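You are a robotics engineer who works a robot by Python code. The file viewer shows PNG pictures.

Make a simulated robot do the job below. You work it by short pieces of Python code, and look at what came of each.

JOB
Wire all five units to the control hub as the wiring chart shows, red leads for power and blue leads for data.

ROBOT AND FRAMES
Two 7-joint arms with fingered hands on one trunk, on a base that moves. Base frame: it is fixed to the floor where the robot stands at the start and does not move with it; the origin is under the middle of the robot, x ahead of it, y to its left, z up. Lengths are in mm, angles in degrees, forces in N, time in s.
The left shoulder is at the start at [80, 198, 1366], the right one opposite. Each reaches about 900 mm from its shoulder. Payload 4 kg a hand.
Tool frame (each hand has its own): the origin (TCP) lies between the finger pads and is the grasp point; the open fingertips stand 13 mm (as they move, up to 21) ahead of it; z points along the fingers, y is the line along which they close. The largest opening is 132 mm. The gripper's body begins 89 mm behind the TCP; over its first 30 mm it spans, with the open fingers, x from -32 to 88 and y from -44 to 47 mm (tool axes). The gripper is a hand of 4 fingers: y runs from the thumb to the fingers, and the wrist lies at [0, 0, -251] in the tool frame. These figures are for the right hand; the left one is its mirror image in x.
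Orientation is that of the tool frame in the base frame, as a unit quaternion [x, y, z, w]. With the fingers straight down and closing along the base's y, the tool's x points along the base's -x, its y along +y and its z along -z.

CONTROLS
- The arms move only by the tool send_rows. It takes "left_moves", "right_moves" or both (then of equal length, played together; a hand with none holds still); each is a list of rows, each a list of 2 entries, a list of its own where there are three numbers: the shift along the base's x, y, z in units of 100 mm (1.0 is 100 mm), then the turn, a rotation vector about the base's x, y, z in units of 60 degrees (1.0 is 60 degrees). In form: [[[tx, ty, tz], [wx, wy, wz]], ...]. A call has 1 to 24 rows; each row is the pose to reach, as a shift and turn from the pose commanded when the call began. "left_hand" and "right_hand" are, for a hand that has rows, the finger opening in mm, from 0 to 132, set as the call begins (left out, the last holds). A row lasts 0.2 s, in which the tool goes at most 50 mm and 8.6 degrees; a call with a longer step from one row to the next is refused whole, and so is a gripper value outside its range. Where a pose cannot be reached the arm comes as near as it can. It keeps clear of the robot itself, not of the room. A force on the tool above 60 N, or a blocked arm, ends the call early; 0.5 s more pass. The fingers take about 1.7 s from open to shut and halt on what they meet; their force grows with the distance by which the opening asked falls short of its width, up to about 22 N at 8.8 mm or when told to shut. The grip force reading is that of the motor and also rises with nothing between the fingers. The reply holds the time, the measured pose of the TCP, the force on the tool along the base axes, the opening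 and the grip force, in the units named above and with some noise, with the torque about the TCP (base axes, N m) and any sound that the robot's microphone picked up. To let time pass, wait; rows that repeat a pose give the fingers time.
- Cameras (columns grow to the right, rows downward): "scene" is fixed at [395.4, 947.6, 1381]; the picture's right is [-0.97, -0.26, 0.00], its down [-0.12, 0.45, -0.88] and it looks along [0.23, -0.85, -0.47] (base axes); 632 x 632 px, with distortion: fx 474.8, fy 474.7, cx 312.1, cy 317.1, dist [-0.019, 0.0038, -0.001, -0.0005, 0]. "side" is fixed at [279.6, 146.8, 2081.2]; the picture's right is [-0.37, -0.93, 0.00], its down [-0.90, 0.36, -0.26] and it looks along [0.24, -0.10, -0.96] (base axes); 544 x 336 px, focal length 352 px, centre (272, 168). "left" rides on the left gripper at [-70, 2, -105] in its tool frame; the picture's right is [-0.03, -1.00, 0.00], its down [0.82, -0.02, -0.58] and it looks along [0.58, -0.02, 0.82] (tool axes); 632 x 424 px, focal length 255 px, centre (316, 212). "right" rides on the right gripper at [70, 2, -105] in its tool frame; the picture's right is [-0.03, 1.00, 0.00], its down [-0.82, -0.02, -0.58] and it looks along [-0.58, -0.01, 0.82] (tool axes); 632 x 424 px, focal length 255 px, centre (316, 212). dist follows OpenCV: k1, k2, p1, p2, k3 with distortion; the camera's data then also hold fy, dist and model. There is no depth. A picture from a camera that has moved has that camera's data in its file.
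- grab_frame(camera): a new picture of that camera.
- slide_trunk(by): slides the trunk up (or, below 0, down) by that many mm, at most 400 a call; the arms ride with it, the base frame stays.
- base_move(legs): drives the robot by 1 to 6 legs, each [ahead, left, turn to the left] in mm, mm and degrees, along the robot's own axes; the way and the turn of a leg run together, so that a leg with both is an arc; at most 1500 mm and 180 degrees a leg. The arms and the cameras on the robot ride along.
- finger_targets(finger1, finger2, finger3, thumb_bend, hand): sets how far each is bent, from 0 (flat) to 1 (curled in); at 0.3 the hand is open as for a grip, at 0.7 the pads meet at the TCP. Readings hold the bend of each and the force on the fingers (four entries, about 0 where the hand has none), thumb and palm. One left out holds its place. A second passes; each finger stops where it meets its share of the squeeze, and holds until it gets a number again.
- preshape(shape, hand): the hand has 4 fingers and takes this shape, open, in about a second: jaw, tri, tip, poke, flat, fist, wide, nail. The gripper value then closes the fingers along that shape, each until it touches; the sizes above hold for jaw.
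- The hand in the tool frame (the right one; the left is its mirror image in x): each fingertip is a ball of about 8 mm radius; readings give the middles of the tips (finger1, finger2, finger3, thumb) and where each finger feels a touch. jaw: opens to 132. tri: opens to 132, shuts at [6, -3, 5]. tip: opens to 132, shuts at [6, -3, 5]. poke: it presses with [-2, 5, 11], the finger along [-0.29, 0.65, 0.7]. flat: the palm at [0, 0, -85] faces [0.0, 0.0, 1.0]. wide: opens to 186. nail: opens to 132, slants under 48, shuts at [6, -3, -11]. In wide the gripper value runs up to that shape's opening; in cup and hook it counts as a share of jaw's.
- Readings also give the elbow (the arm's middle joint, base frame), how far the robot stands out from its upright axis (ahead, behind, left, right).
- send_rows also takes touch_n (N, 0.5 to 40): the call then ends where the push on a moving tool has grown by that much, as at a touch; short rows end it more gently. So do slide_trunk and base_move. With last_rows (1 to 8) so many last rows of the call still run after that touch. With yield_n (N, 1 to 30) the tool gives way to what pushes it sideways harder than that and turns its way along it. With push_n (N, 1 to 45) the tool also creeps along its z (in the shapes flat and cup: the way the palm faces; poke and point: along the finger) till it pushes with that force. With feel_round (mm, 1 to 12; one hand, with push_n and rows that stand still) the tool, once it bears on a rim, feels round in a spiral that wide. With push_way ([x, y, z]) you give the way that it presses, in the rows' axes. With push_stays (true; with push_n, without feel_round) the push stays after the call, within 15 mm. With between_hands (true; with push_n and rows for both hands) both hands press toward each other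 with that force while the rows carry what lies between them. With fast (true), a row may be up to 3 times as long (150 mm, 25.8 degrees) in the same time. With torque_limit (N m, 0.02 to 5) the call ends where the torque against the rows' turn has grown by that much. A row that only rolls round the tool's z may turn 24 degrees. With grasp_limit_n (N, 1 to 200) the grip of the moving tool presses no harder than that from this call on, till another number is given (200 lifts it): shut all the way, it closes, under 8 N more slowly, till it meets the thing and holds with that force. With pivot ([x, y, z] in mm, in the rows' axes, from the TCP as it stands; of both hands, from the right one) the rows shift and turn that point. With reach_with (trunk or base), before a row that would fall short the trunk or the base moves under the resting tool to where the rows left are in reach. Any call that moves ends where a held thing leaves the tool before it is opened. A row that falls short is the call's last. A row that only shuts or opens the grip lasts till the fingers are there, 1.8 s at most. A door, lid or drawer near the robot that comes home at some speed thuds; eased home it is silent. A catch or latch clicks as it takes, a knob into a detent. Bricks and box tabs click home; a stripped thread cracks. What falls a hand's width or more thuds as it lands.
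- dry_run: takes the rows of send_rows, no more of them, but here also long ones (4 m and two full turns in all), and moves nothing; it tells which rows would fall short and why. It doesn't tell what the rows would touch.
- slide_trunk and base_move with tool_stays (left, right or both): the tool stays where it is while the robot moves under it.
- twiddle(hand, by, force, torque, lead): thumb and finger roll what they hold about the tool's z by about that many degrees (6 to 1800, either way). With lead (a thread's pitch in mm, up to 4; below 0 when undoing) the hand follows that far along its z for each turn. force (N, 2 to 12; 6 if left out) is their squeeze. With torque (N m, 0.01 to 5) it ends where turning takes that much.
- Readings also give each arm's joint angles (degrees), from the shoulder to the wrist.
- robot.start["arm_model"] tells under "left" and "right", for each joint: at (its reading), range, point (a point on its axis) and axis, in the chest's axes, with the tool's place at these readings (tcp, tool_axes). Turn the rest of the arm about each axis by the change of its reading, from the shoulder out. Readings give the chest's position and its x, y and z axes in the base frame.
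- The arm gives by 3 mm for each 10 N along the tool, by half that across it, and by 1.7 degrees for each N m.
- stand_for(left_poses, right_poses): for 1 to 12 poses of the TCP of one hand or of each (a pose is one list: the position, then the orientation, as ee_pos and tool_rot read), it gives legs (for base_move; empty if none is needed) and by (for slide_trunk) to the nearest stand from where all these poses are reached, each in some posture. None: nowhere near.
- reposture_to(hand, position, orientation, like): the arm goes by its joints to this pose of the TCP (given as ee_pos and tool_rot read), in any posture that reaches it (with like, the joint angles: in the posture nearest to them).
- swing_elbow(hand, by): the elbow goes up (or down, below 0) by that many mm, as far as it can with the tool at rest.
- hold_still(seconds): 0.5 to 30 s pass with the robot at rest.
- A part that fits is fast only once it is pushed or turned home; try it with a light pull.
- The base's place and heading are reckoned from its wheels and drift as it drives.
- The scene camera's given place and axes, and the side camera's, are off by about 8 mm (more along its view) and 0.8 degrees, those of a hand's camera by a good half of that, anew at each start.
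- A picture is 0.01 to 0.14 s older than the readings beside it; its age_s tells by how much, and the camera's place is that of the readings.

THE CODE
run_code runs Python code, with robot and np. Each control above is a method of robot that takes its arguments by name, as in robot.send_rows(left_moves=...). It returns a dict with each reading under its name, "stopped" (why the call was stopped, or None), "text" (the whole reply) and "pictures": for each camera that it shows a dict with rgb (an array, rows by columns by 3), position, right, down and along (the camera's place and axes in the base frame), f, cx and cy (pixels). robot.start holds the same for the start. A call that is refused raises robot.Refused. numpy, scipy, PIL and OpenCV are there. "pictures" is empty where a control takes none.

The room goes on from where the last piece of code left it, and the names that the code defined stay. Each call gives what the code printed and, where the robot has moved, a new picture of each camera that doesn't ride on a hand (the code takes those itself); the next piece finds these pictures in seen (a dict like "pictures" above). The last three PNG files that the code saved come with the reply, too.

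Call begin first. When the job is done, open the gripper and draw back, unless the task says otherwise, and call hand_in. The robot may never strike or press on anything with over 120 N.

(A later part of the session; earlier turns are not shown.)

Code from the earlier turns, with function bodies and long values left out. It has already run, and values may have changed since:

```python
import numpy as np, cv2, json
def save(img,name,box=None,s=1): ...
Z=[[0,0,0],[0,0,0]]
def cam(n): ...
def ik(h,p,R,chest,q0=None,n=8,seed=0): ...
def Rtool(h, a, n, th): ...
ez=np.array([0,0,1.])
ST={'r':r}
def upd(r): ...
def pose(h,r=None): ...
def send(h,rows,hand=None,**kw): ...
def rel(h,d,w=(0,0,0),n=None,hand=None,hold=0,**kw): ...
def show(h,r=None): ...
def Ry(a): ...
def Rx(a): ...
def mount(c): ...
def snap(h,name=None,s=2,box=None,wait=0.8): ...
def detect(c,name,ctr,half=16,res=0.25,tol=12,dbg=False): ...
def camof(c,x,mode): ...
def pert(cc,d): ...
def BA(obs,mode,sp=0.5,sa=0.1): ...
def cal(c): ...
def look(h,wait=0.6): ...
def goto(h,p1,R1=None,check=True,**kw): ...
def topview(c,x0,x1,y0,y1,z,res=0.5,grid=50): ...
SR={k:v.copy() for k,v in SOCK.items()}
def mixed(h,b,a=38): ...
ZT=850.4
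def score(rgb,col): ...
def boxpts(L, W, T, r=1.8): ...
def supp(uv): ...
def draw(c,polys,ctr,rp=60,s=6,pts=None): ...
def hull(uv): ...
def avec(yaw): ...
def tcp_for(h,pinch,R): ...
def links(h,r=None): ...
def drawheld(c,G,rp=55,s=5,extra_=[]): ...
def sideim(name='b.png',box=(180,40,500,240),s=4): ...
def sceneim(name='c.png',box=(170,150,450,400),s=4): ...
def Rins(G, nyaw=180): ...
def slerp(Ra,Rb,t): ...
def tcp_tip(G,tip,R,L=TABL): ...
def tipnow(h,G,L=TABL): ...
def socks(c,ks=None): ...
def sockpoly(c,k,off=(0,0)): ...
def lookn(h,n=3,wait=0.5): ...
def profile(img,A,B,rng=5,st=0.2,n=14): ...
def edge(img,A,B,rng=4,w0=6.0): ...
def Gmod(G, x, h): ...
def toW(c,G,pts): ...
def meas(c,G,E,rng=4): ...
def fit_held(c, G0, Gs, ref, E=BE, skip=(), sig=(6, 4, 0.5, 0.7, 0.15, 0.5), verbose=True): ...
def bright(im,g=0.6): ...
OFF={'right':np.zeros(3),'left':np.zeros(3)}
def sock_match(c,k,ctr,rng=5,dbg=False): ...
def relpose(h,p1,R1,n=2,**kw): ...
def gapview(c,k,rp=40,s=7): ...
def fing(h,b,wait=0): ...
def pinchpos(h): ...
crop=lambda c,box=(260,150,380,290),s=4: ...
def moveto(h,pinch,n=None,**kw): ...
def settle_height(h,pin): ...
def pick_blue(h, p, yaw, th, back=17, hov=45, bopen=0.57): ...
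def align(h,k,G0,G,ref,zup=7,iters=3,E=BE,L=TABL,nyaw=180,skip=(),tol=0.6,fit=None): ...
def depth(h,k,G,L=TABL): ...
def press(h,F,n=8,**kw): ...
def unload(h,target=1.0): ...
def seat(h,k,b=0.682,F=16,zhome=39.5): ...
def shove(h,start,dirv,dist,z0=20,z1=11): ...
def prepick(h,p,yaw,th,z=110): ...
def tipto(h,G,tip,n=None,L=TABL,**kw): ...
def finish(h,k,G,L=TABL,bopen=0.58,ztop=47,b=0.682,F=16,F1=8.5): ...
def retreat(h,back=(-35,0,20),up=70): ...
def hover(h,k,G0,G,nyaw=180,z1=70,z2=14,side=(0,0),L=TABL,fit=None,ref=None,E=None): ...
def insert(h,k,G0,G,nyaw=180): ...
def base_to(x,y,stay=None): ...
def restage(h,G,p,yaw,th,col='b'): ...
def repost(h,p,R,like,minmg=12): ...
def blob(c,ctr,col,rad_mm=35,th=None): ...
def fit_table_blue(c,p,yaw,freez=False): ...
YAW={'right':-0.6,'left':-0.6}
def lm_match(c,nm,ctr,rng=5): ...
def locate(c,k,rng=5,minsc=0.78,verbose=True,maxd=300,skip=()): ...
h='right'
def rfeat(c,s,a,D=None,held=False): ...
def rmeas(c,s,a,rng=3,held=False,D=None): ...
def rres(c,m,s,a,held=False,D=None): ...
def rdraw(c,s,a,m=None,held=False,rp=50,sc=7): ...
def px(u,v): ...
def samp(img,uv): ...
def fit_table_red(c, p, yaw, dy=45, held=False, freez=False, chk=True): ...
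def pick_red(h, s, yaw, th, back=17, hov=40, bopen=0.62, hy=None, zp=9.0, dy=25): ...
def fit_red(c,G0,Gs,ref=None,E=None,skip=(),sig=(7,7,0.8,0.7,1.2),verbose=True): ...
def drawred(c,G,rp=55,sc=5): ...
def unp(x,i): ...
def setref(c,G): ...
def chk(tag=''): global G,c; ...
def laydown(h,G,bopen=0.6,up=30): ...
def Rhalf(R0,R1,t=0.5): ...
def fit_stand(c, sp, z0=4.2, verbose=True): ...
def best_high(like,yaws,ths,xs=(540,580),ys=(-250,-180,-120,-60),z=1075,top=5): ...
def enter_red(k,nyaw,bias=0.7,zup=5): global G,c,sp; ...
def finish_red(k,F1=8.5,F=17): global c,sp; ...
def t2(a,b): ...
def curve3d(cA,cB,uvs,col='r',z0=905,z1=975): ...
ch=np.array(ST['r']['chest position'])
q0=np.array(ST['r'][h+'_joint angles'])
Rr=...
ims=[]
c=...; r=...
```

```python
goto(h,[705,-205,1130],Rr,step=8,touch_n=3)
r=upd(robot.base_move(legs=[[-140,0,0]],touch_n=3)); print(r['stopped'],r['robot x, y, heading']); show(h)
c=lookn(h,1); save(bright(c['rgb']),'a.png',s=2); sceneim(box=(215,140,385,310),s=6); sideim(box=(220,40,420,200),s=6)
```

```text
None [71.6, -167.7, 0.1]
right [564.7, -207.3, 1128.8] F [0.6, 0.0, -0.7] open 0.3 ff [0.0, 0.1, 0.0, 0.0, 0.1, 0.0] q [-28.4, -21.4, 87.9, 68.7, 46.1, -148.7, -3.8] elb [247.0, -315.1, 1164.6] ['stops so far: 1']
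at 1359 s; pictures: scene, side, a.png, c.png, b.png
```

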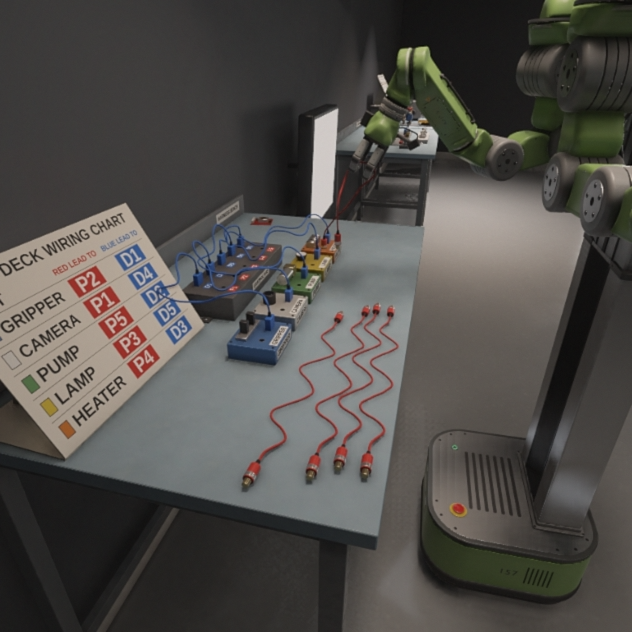

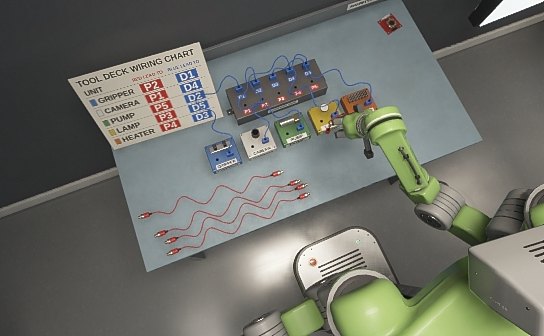

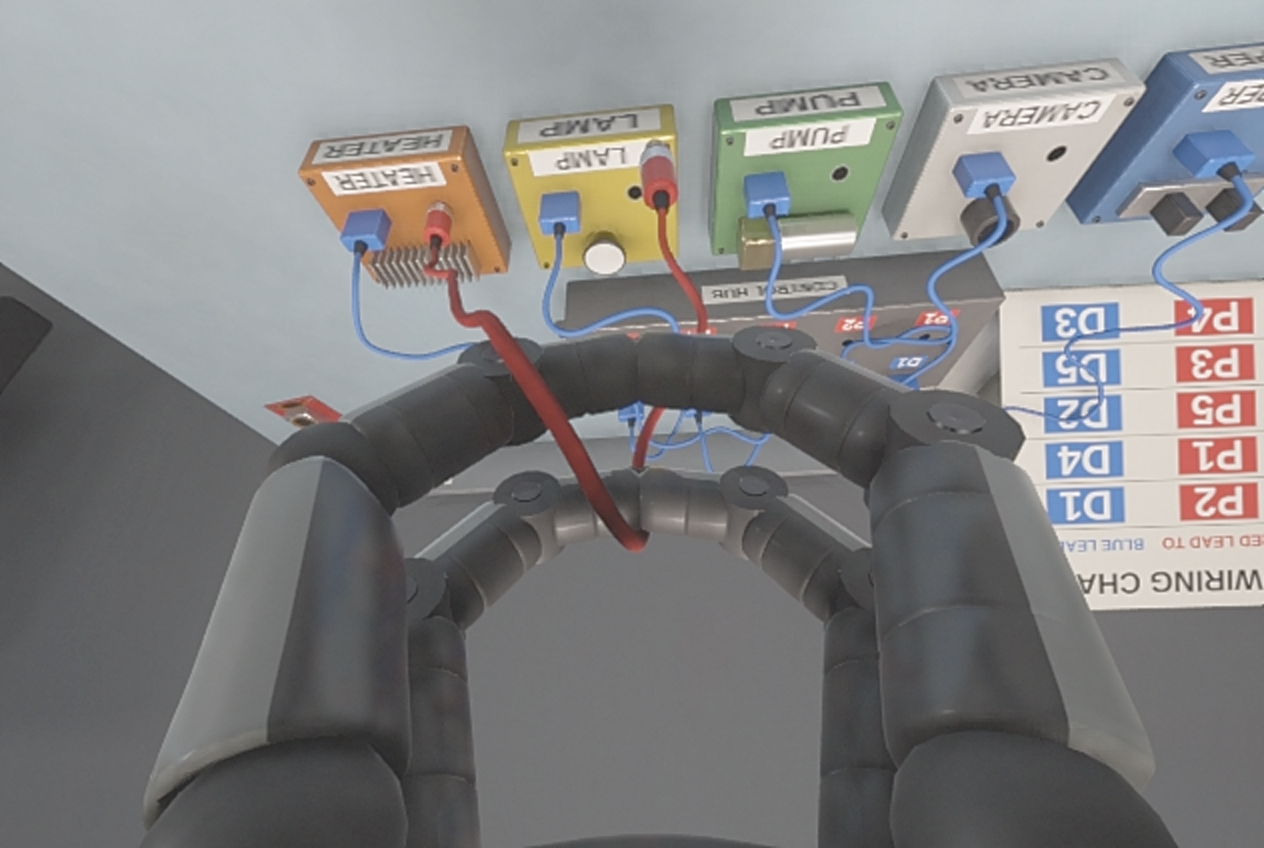

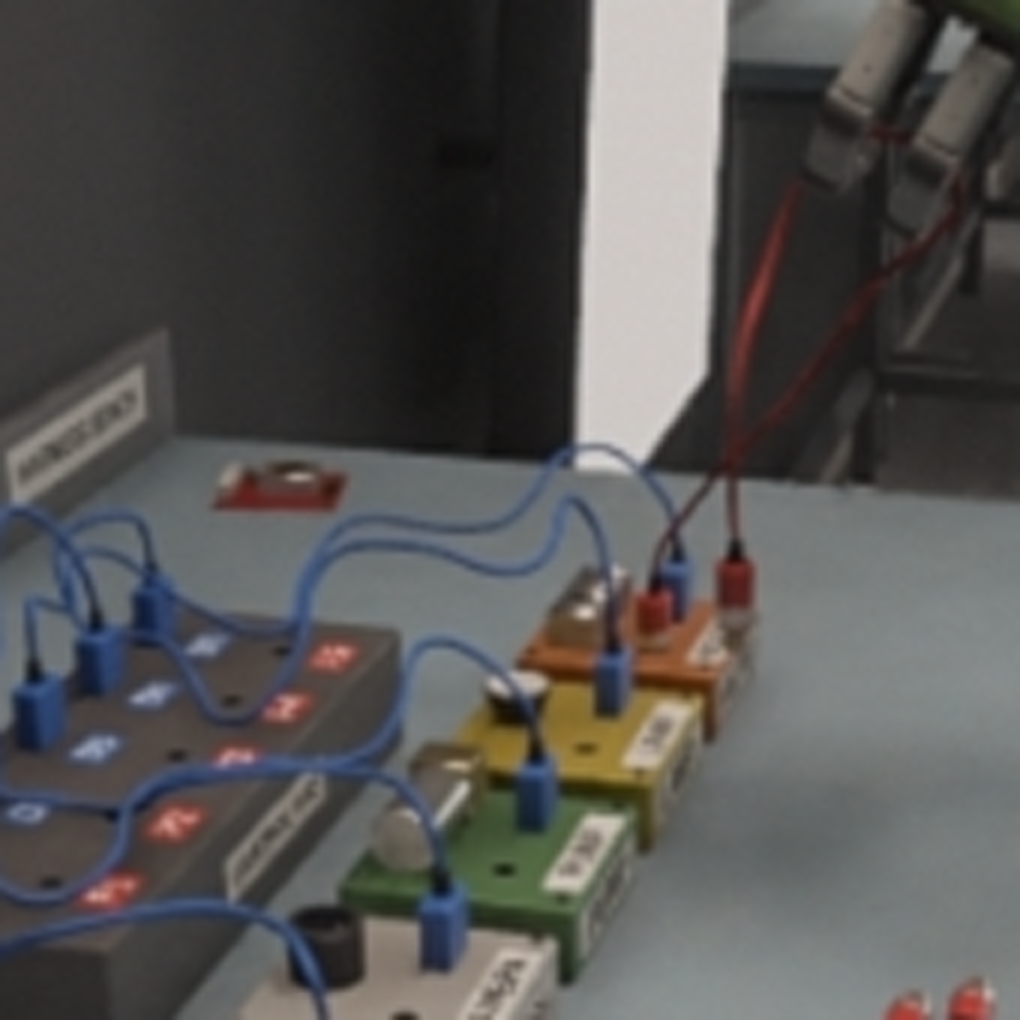

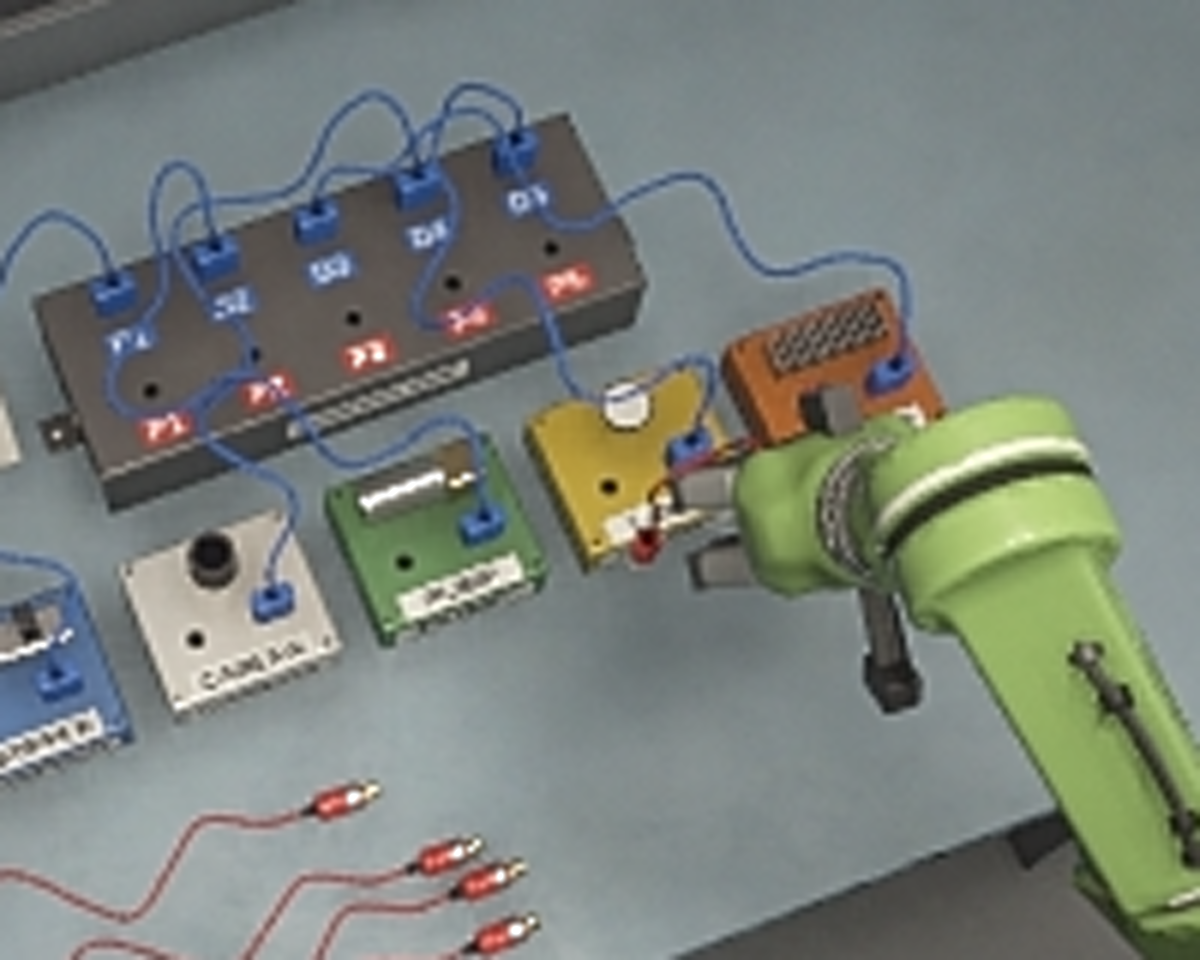

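```python
base_to(45,-130,stay='right')
ims=[]
for p,yw,th in(((525,-170,1075),180,-22),((520,-160,1035),190,-20),((525,-205,975),200,-15),((530,-235,925),210,-15)):
    Rr=Rtool(h,avec(yw),ez,th); r=goto(h,p,Rr,step=10,astep=4,touch_n=3); c=lookn(h,1); print(pose(h)[0],ST['r'][h+'_mean force']); ims.append(cam('scene')['rgb'][170:330,290:420])
    if r['stopped']: break
save(np.hstack(ims),'c.png',s=3); save(bright(c['rgb']),'a.png',s=2); show(h); sideim(box=(220,40,420,220),s=5)
```

```text
base [47.0, -131.6, 0.0] None ['stops so far: 1']
[ 524.9 -169.5 1075.5] [1.07, -0.79, 0.19]
[ 519.1 -160.5 1034.9] [0.23, 0.25, -0.08]
[ 524.9 -204.6  976.1] [-0.04, -0.11, -0.35]
[ 530.5 -235.5  925.5] [0.18, 0.13, 0.16]
right [530.5, -235.5, 925.5] F [-0.4, 0.2, 0.1] open 0.3 ff [0.0, 0.0, 0.0, 0.0, 0.0, 0.0] q [-9.5, -22.8, 56.5, 80.1, 48.2, -123.3, -65.7] elb [183.2, -320.8, 1074.7] ['stops so far: 1']
at 1381 s; pictures: scene, side, c.png, a.png, b.png
```

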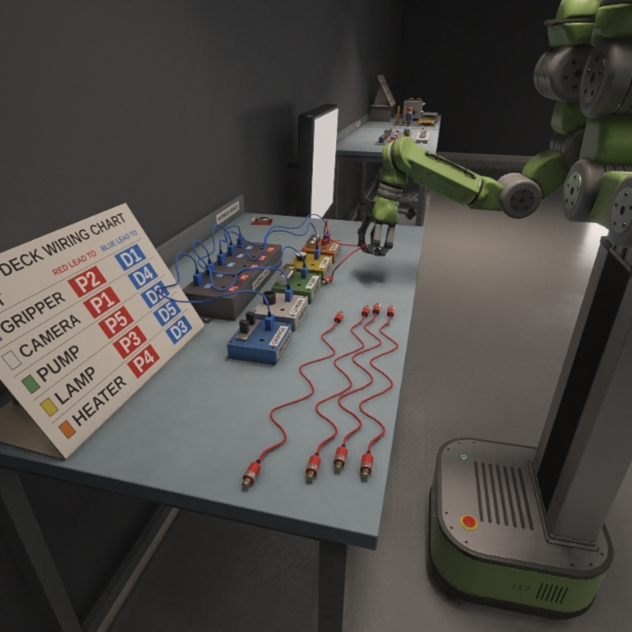

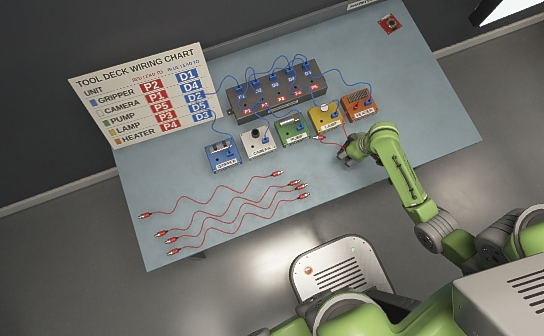

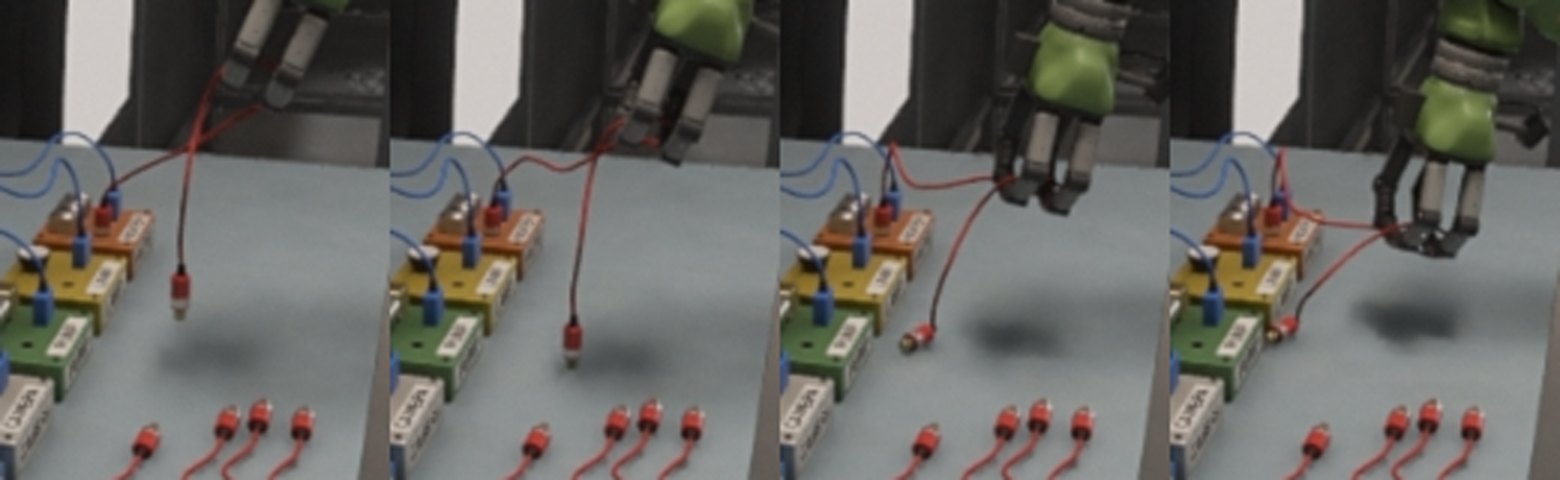

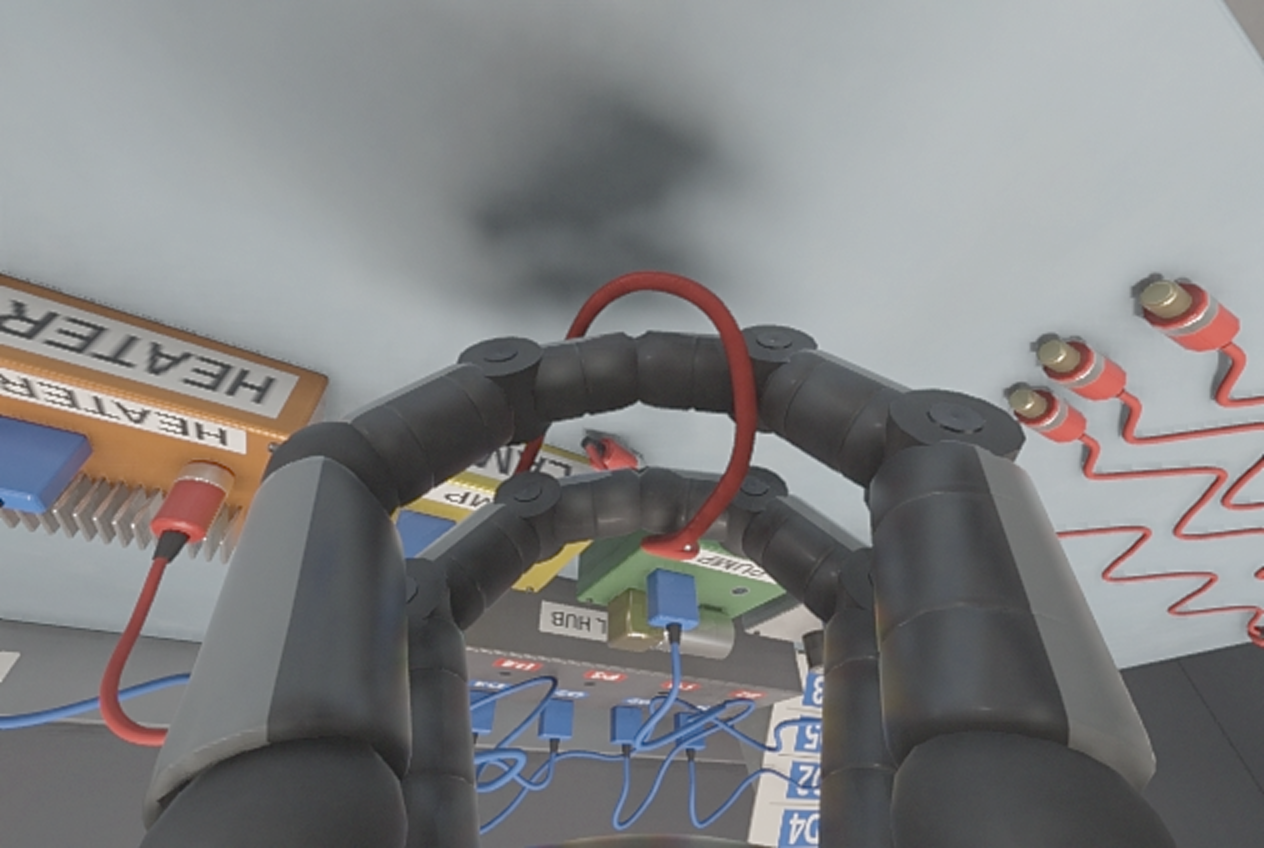

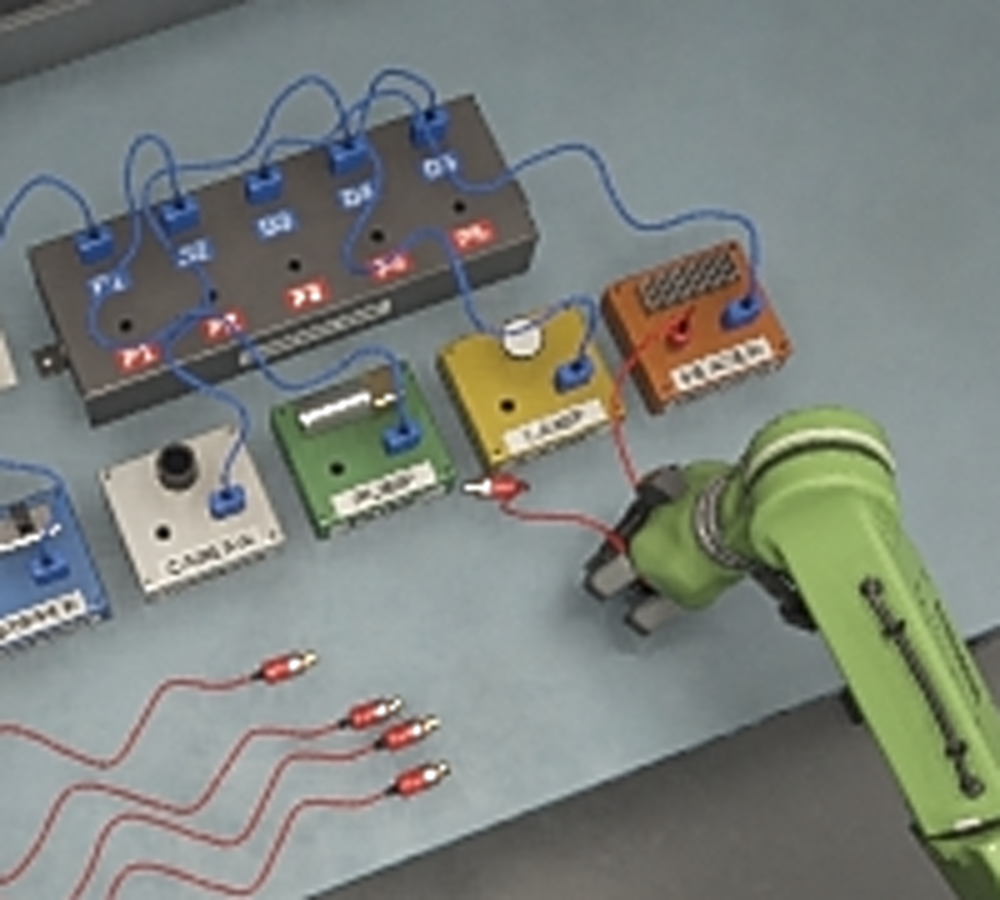

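```python
base_to(0,-130,stay='right')
ims=[]
for p,yw,th in(((480,-240,905),215,-10),((455,-250,885),215,-5)):
    Rr=Rtool(h,avec(yw),ez,th); r=goto(h,p,Rr,step=8,astep=4,touch_n=3); c=lookn(h,1); print(pose(h)[0],ST['r'][h+'_mean force']); ims.append(cam('side')['rgb'][90:200,280:400])
    if r['stopped']: break
save(np.hstack(ims),'b.png',s=6); save(bright(c['rgb']),'a.png',s=2); show(h); sceneim(box=(290,190,420,330),s=6)
```

```text
base [-9.4, -134.2, 0.3] None ['stops so far: 1']
[ 479.6 -239.4  904.1] [-0.18, -0.03, 0.02]
[ 454.8 -251.   885.9] [-0.07, -0.06, 0.08]
right [454.8, -251.0, 885.9] F [0.5, 0.9, 0.3] open 0.3 ff [0.1, 0.0, 0.0, 0.0, 0.1, 0.0] q [-9.9, -22.1, 56.4, 73.3, 48.8, -129.6, -67.4] elb [139.1, -313.7, 1076.1] ['stops so far: 1']
at 1391 s; pictures: scene, side, b.png, a.png, c.png
```

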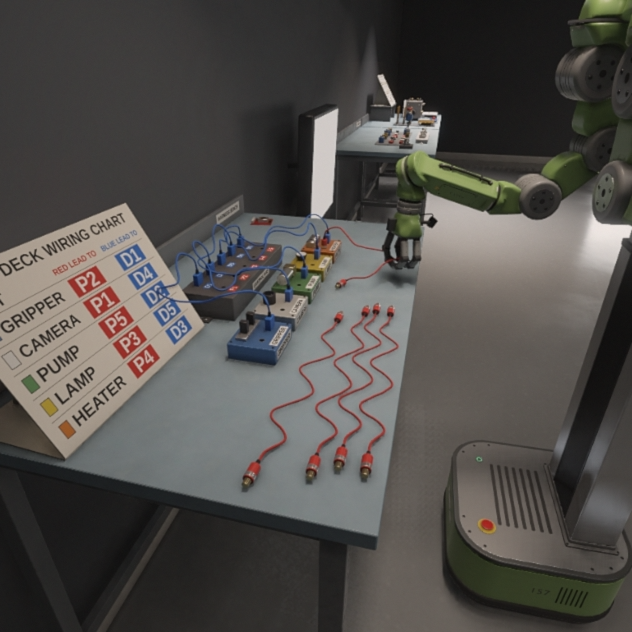

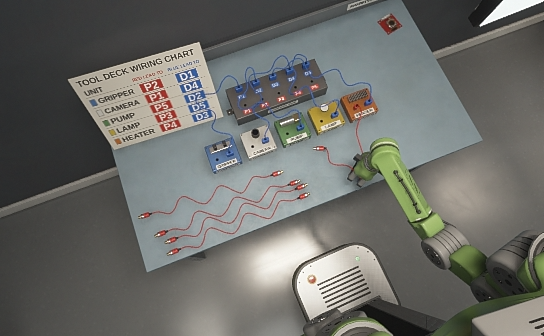

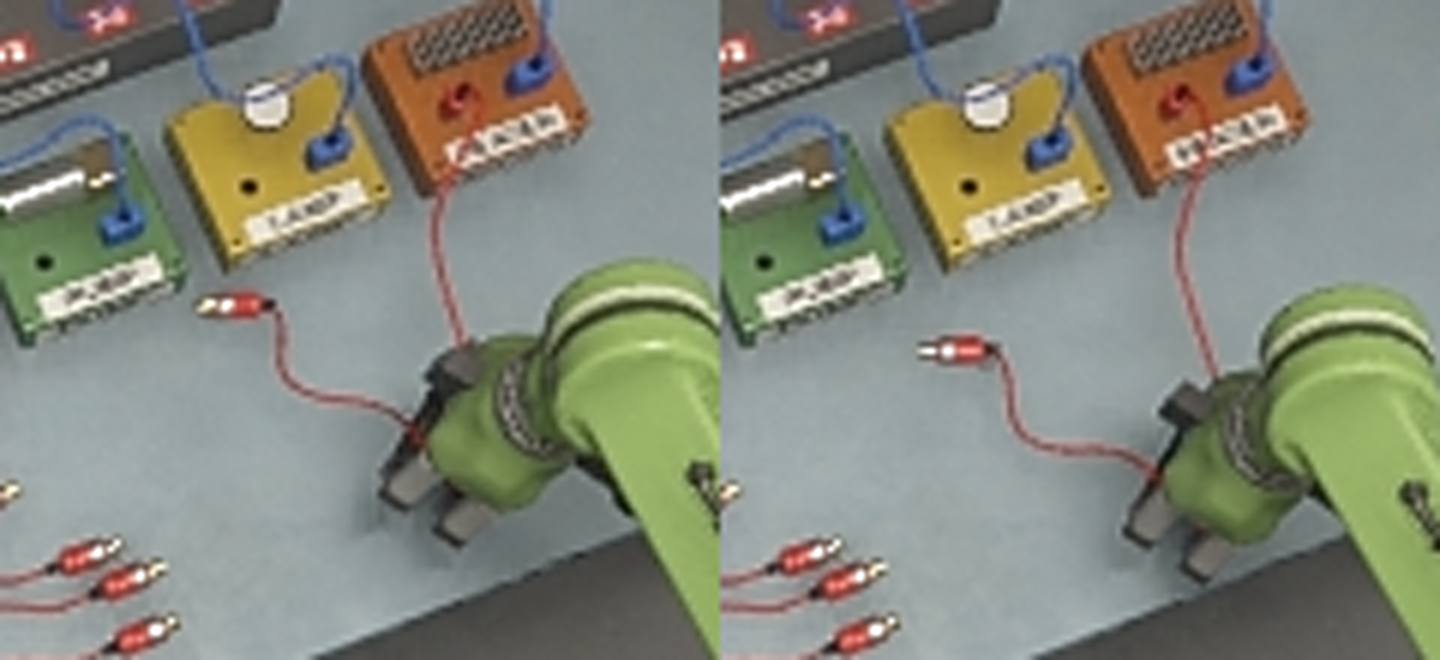

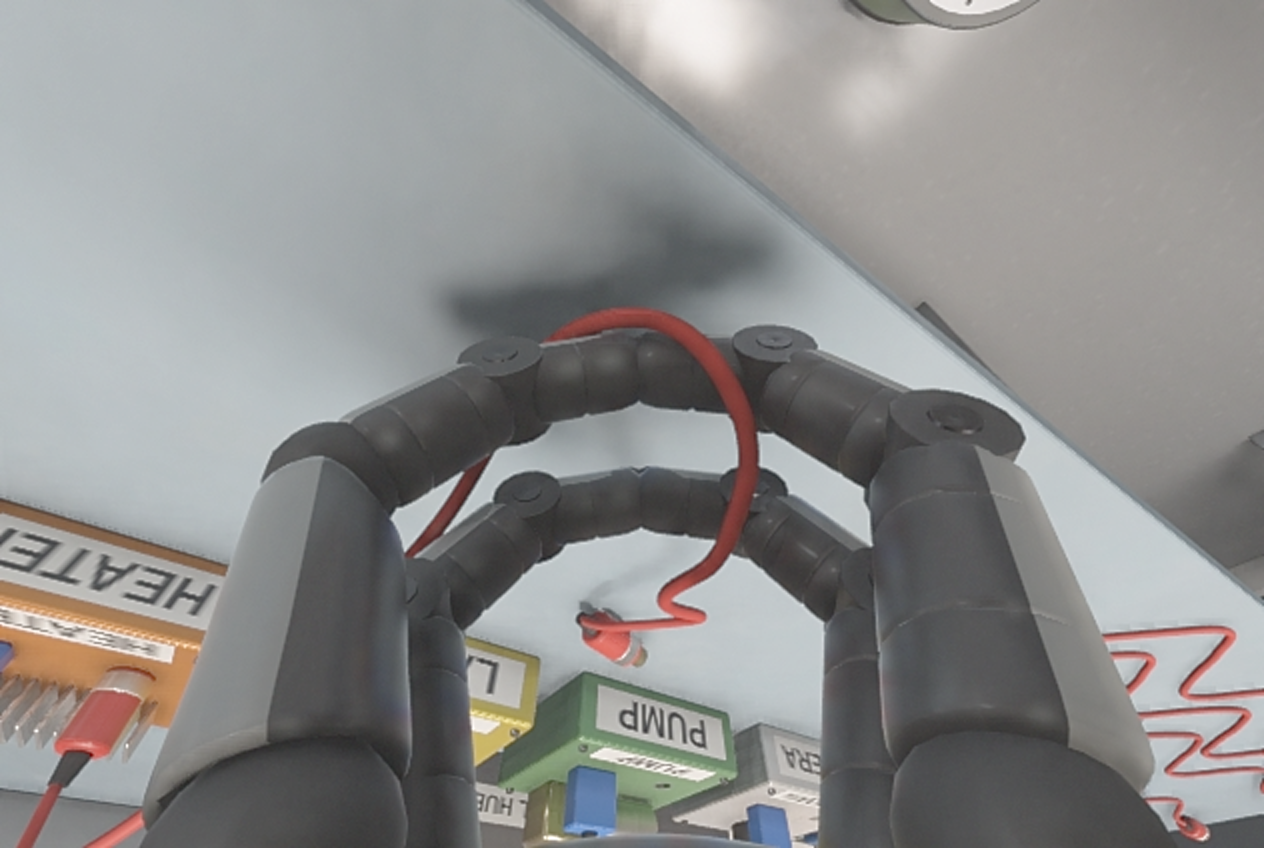

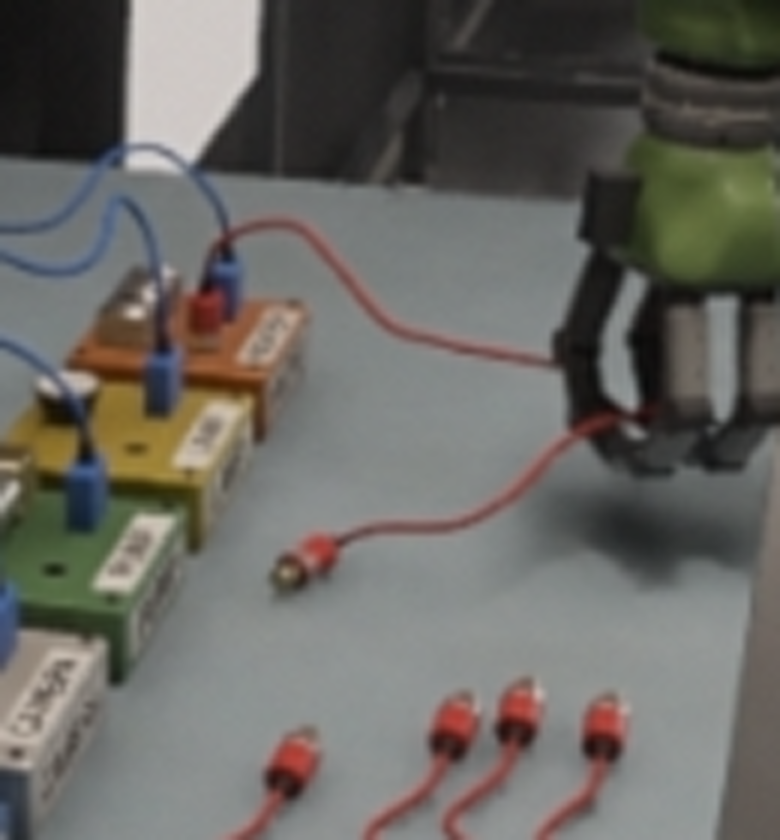

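```python
ims=[]
for o in (30,70,115):
    r=send(h,[Z]*6,hand=o); c=lookn(h,1); ims.append(cv2.resize(bright(c['rgb']),None,fx=.85,fy=.85)); print(r[h+'_fingertips'],ST['r'][h+'_mean force'])
save(np.hstack(ims),'a.png'); sceneim(box=(290,190,430,330),s=6); sideim(box=(260,80,420,220),s=6)
```

```text
[[17.9, 22.3, -11.4], [-18.5, 23.0, -9.8], [-18.1, -23.2, -11.5], [18.2, -23.0, -11.3]] [-0.01, 0.55, 0.1]
[[18.7, 43.1, 3.8], [-18.2, 42.3, 3.9], [-18.3, -43.8, 3.7], [17.5, -42.7, 4.7]] [-0.49, 0.33, 0.14]
[[18.4, 65.2, 4.9], [-18.3, 66.2, 4.9], [-18.4, -64.7, 6.0], [17.4, -65.7, 4.3]] [0.05, -0.18, -0.14]
at 1399 s; pictures: scene, side, a.png, c.png, b.png
```

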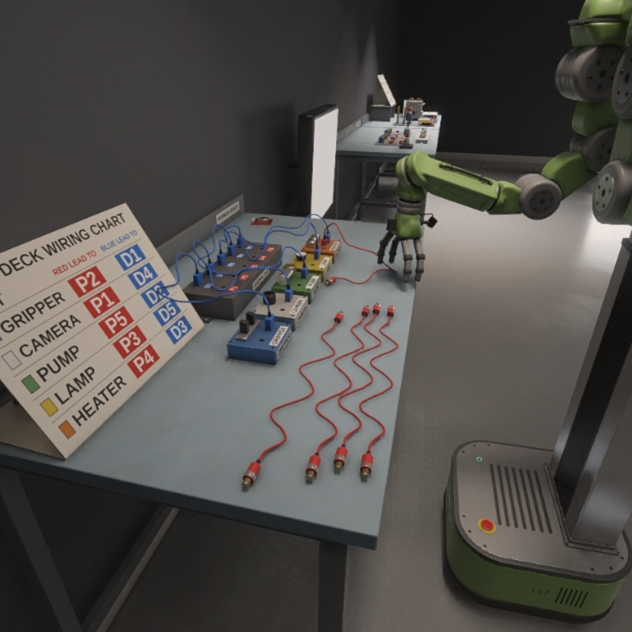

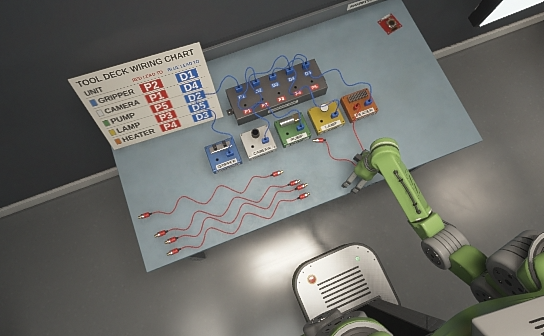

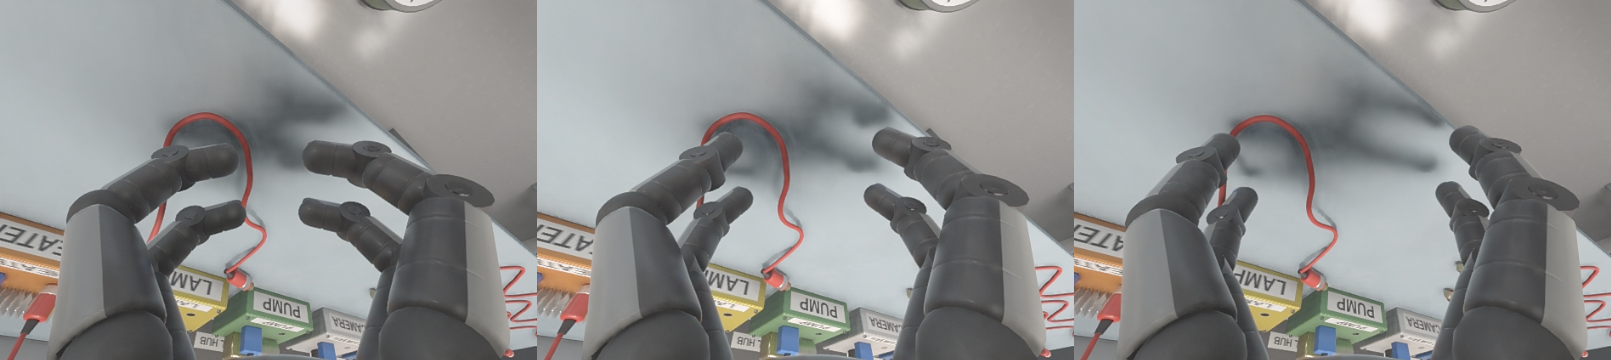

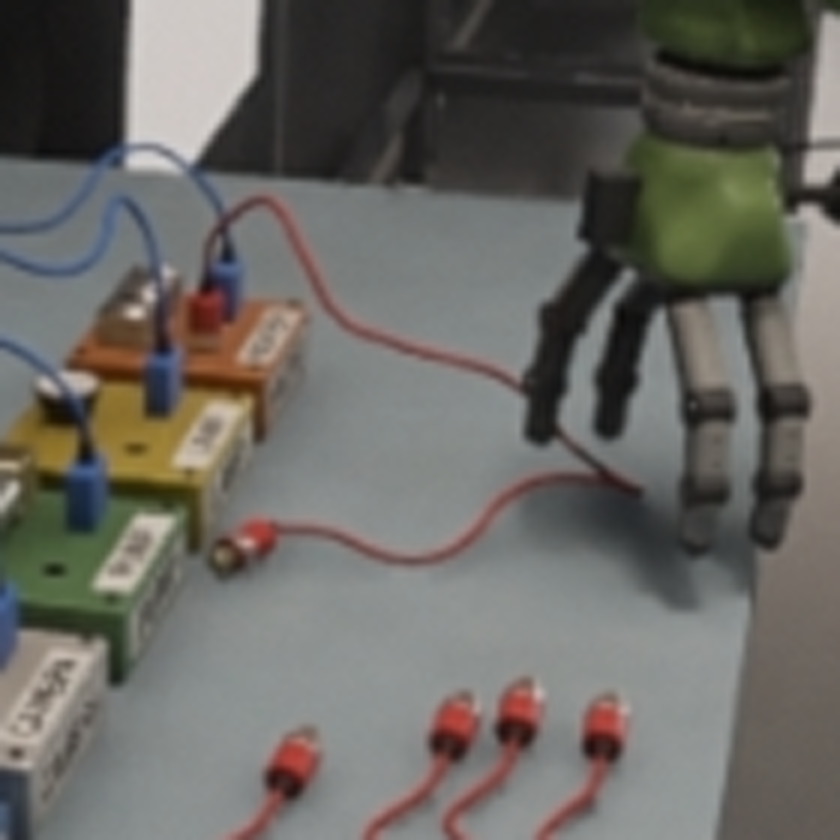

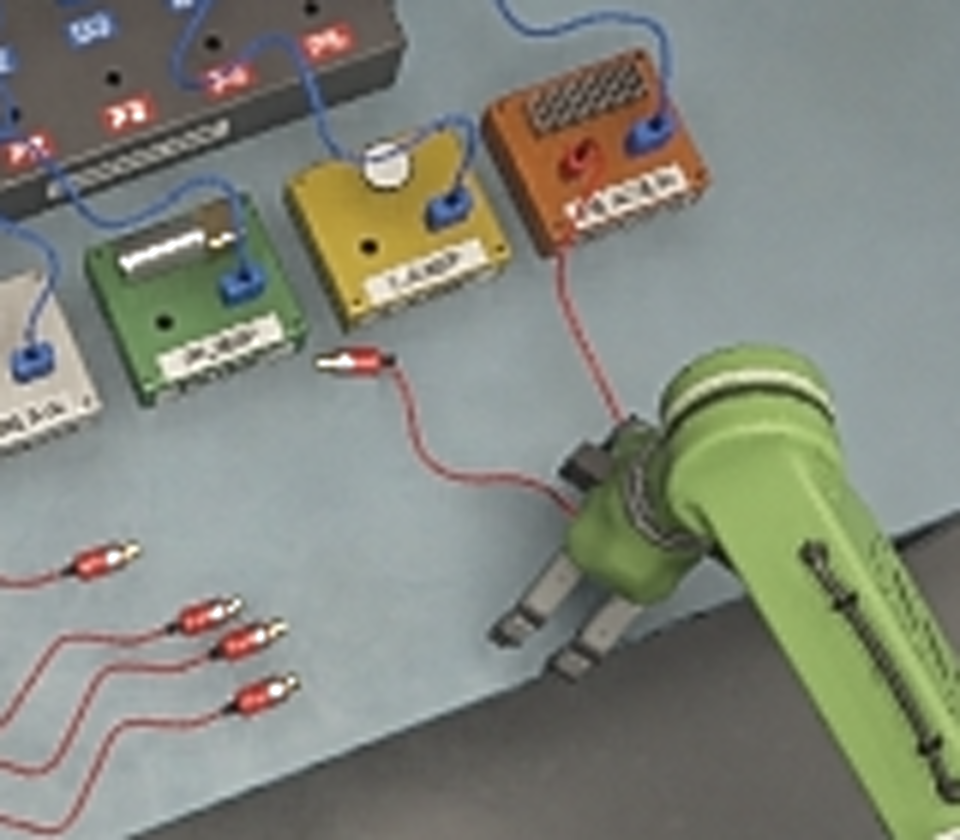

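```python
r=rel(h,[-5,5,70],n=7,touch_n=2.5); r=rel(h,[20,20,60],n=4)
print(mixed(h,0.61))
Rr=Rtool(h,avec(130),ez,15); goto(h,[520,-210,1020],Rr)
Rr=Rtool(h,avec(70),ez,35); goto(h,tcp_for(h,[535,-215,ZT+130],Rr),Rr); show(h)
c=lookn(h,2); sp,sy,ob=locate(c,'lampP',rng=12); OFF[h]=sp-SR['lampP']; YAW[h]=sy
save(bright(c['rgb']),'a.png',s=2); save(bright(topview(c,400,680,-350,-40,ZT+4,res=0.33)),'b.png')
```

```text
[[17.6, 26.9, -11.2], [-18.5, 18.4, 3.0], [-17.4, -18.7, 2.3], [17.8, -26.6, -10.3]]
right [538.0, -203.0, 995.2] F [0.6, -0.5, -0.5] open 38.8 ff [0.0, 0.0, 0.0, 0.0, 0.1, 0.0] q [1.7, -23.4, 95.6, 31.8, 68.9, -110.8, 59.2] elb [184.3, -333.4, 1163.7] ['stops so far: 1']
sock lampP off [ -3.2  -13.44  -0.24  -1.57] pumpP:0.97 lampP:0.99 pumpL0:0.97 pumpL1:0.97 res 0.6
at 1416 s; pictures: scene, side, a.png, b.png
```

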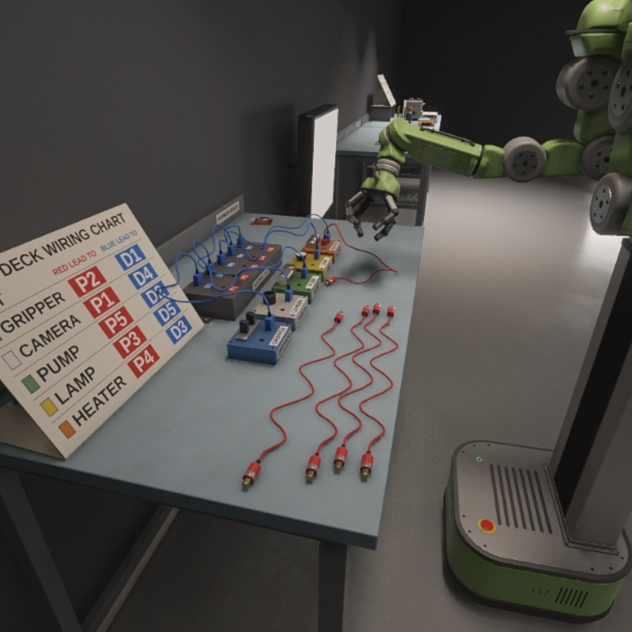

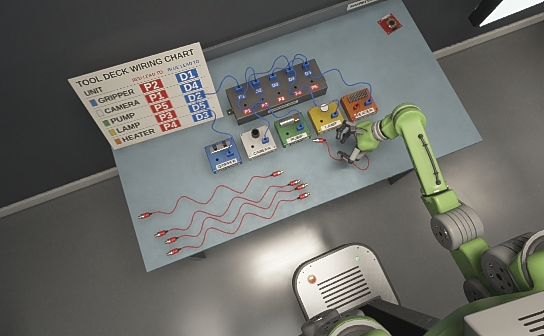

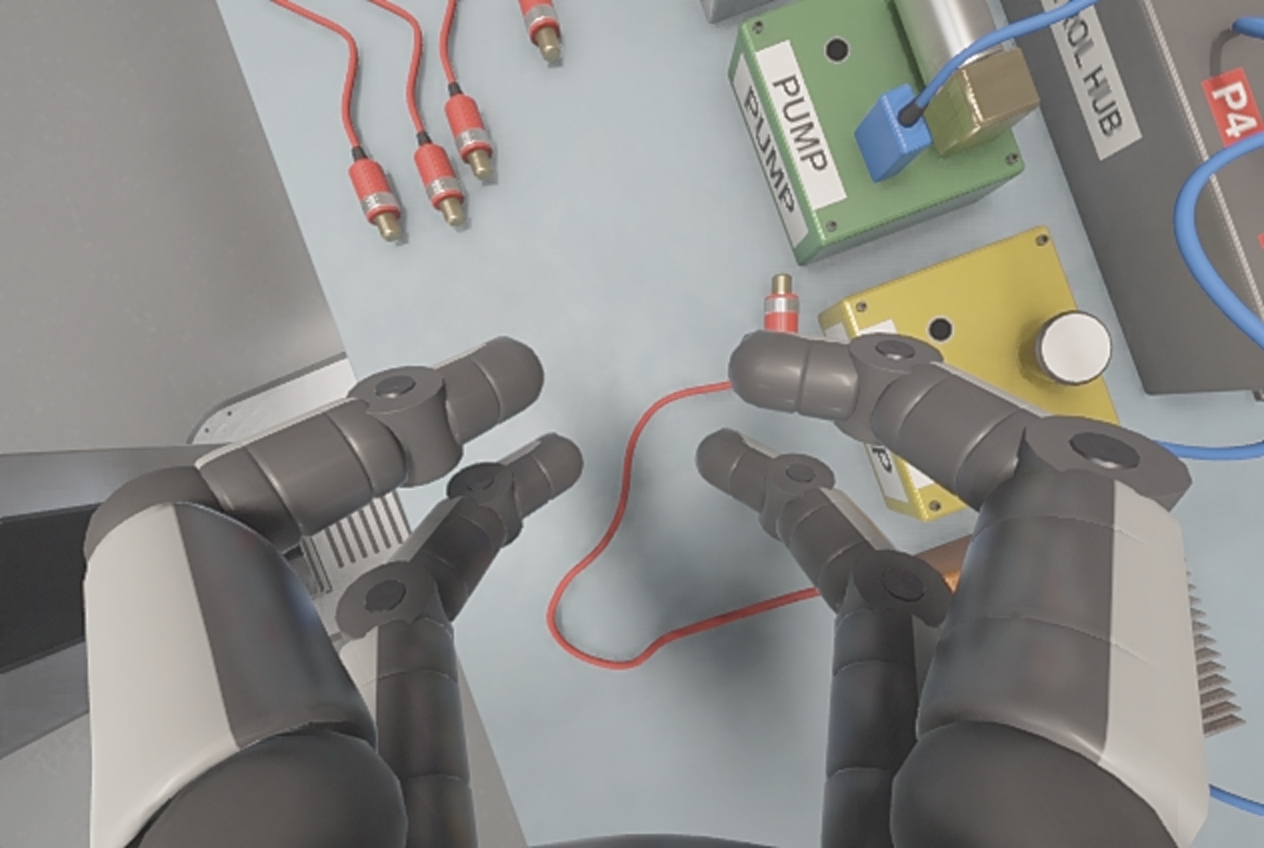

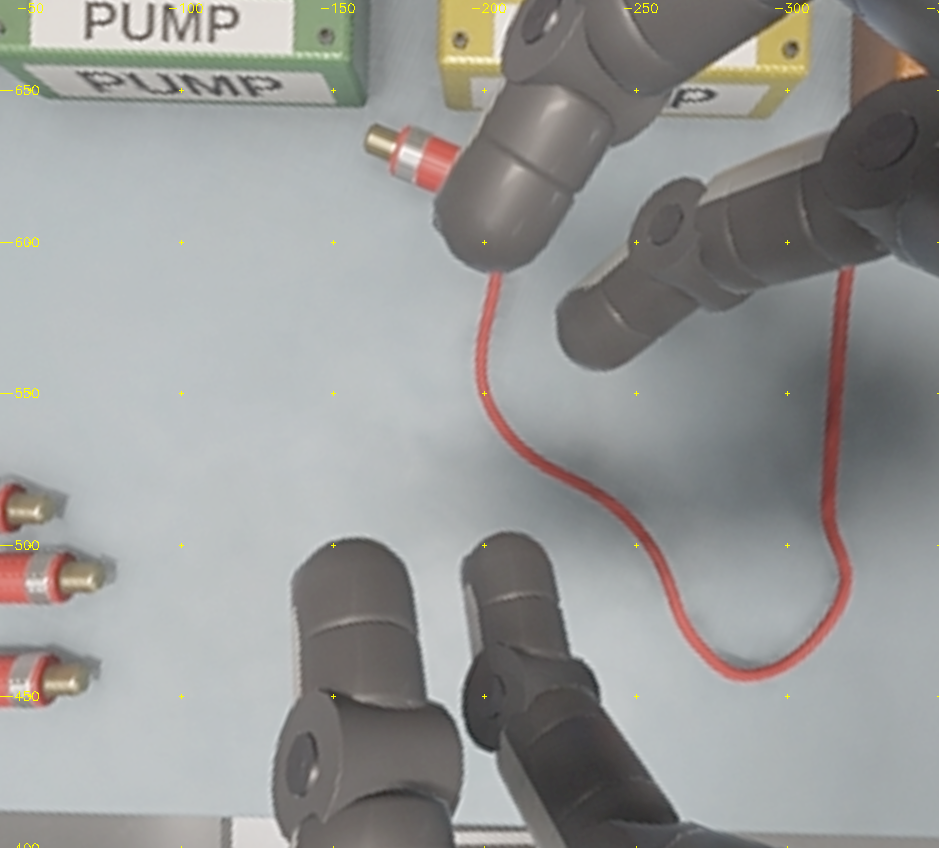

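```python
Rr=Rtool(h,avec(60),ez,45)
goto(h,tcp_for(h,[541,-211,ZT+30],Rr),Rr,step=20)
settle_height(h,np.array([541,-211,ZT+10]))
ims=[]
for d in ([-42,20,0],[-35,28,0]):
    r=moveto(h,np.r_[pinchpos(h)[:2],ZT+10]+d,n=7,touch_n=6); c=lookn(h,1); ims.append(bright(c['rgb'])); print(pinchpos(h)-[0,0,ZT],ST['r'][h+'_finger forces'],ST['r'][h+'_mean force'])
moveto(h,pinchpos(h)+[4,-3,4]); moveto(h,pinchpos(h)+[30,20,70]); c=lookn(h,2); ims.append(bright(c['rgb']))
save(np.hstack(ims),'a.png'); sideim(box=(260,80,420,220),s=6)
```

```text
pinch height 9.2 ff [0.0, 0.1] off xy [-1.11 -1.1 ]
[ 498.51 -191.78   10.74] [0.0, 0.0, 0.1, 0.0, 0.0, 0.0] [0.02, -0.2, 0.27]
[ 463.01 -163.78   10.64] [0.0, 0.0, 0.0, 0.0, 0.1, 0.0] [0.06, -0.17, 0.19]
at 1429 s; pictures: scene, side, a.png, b.png
```

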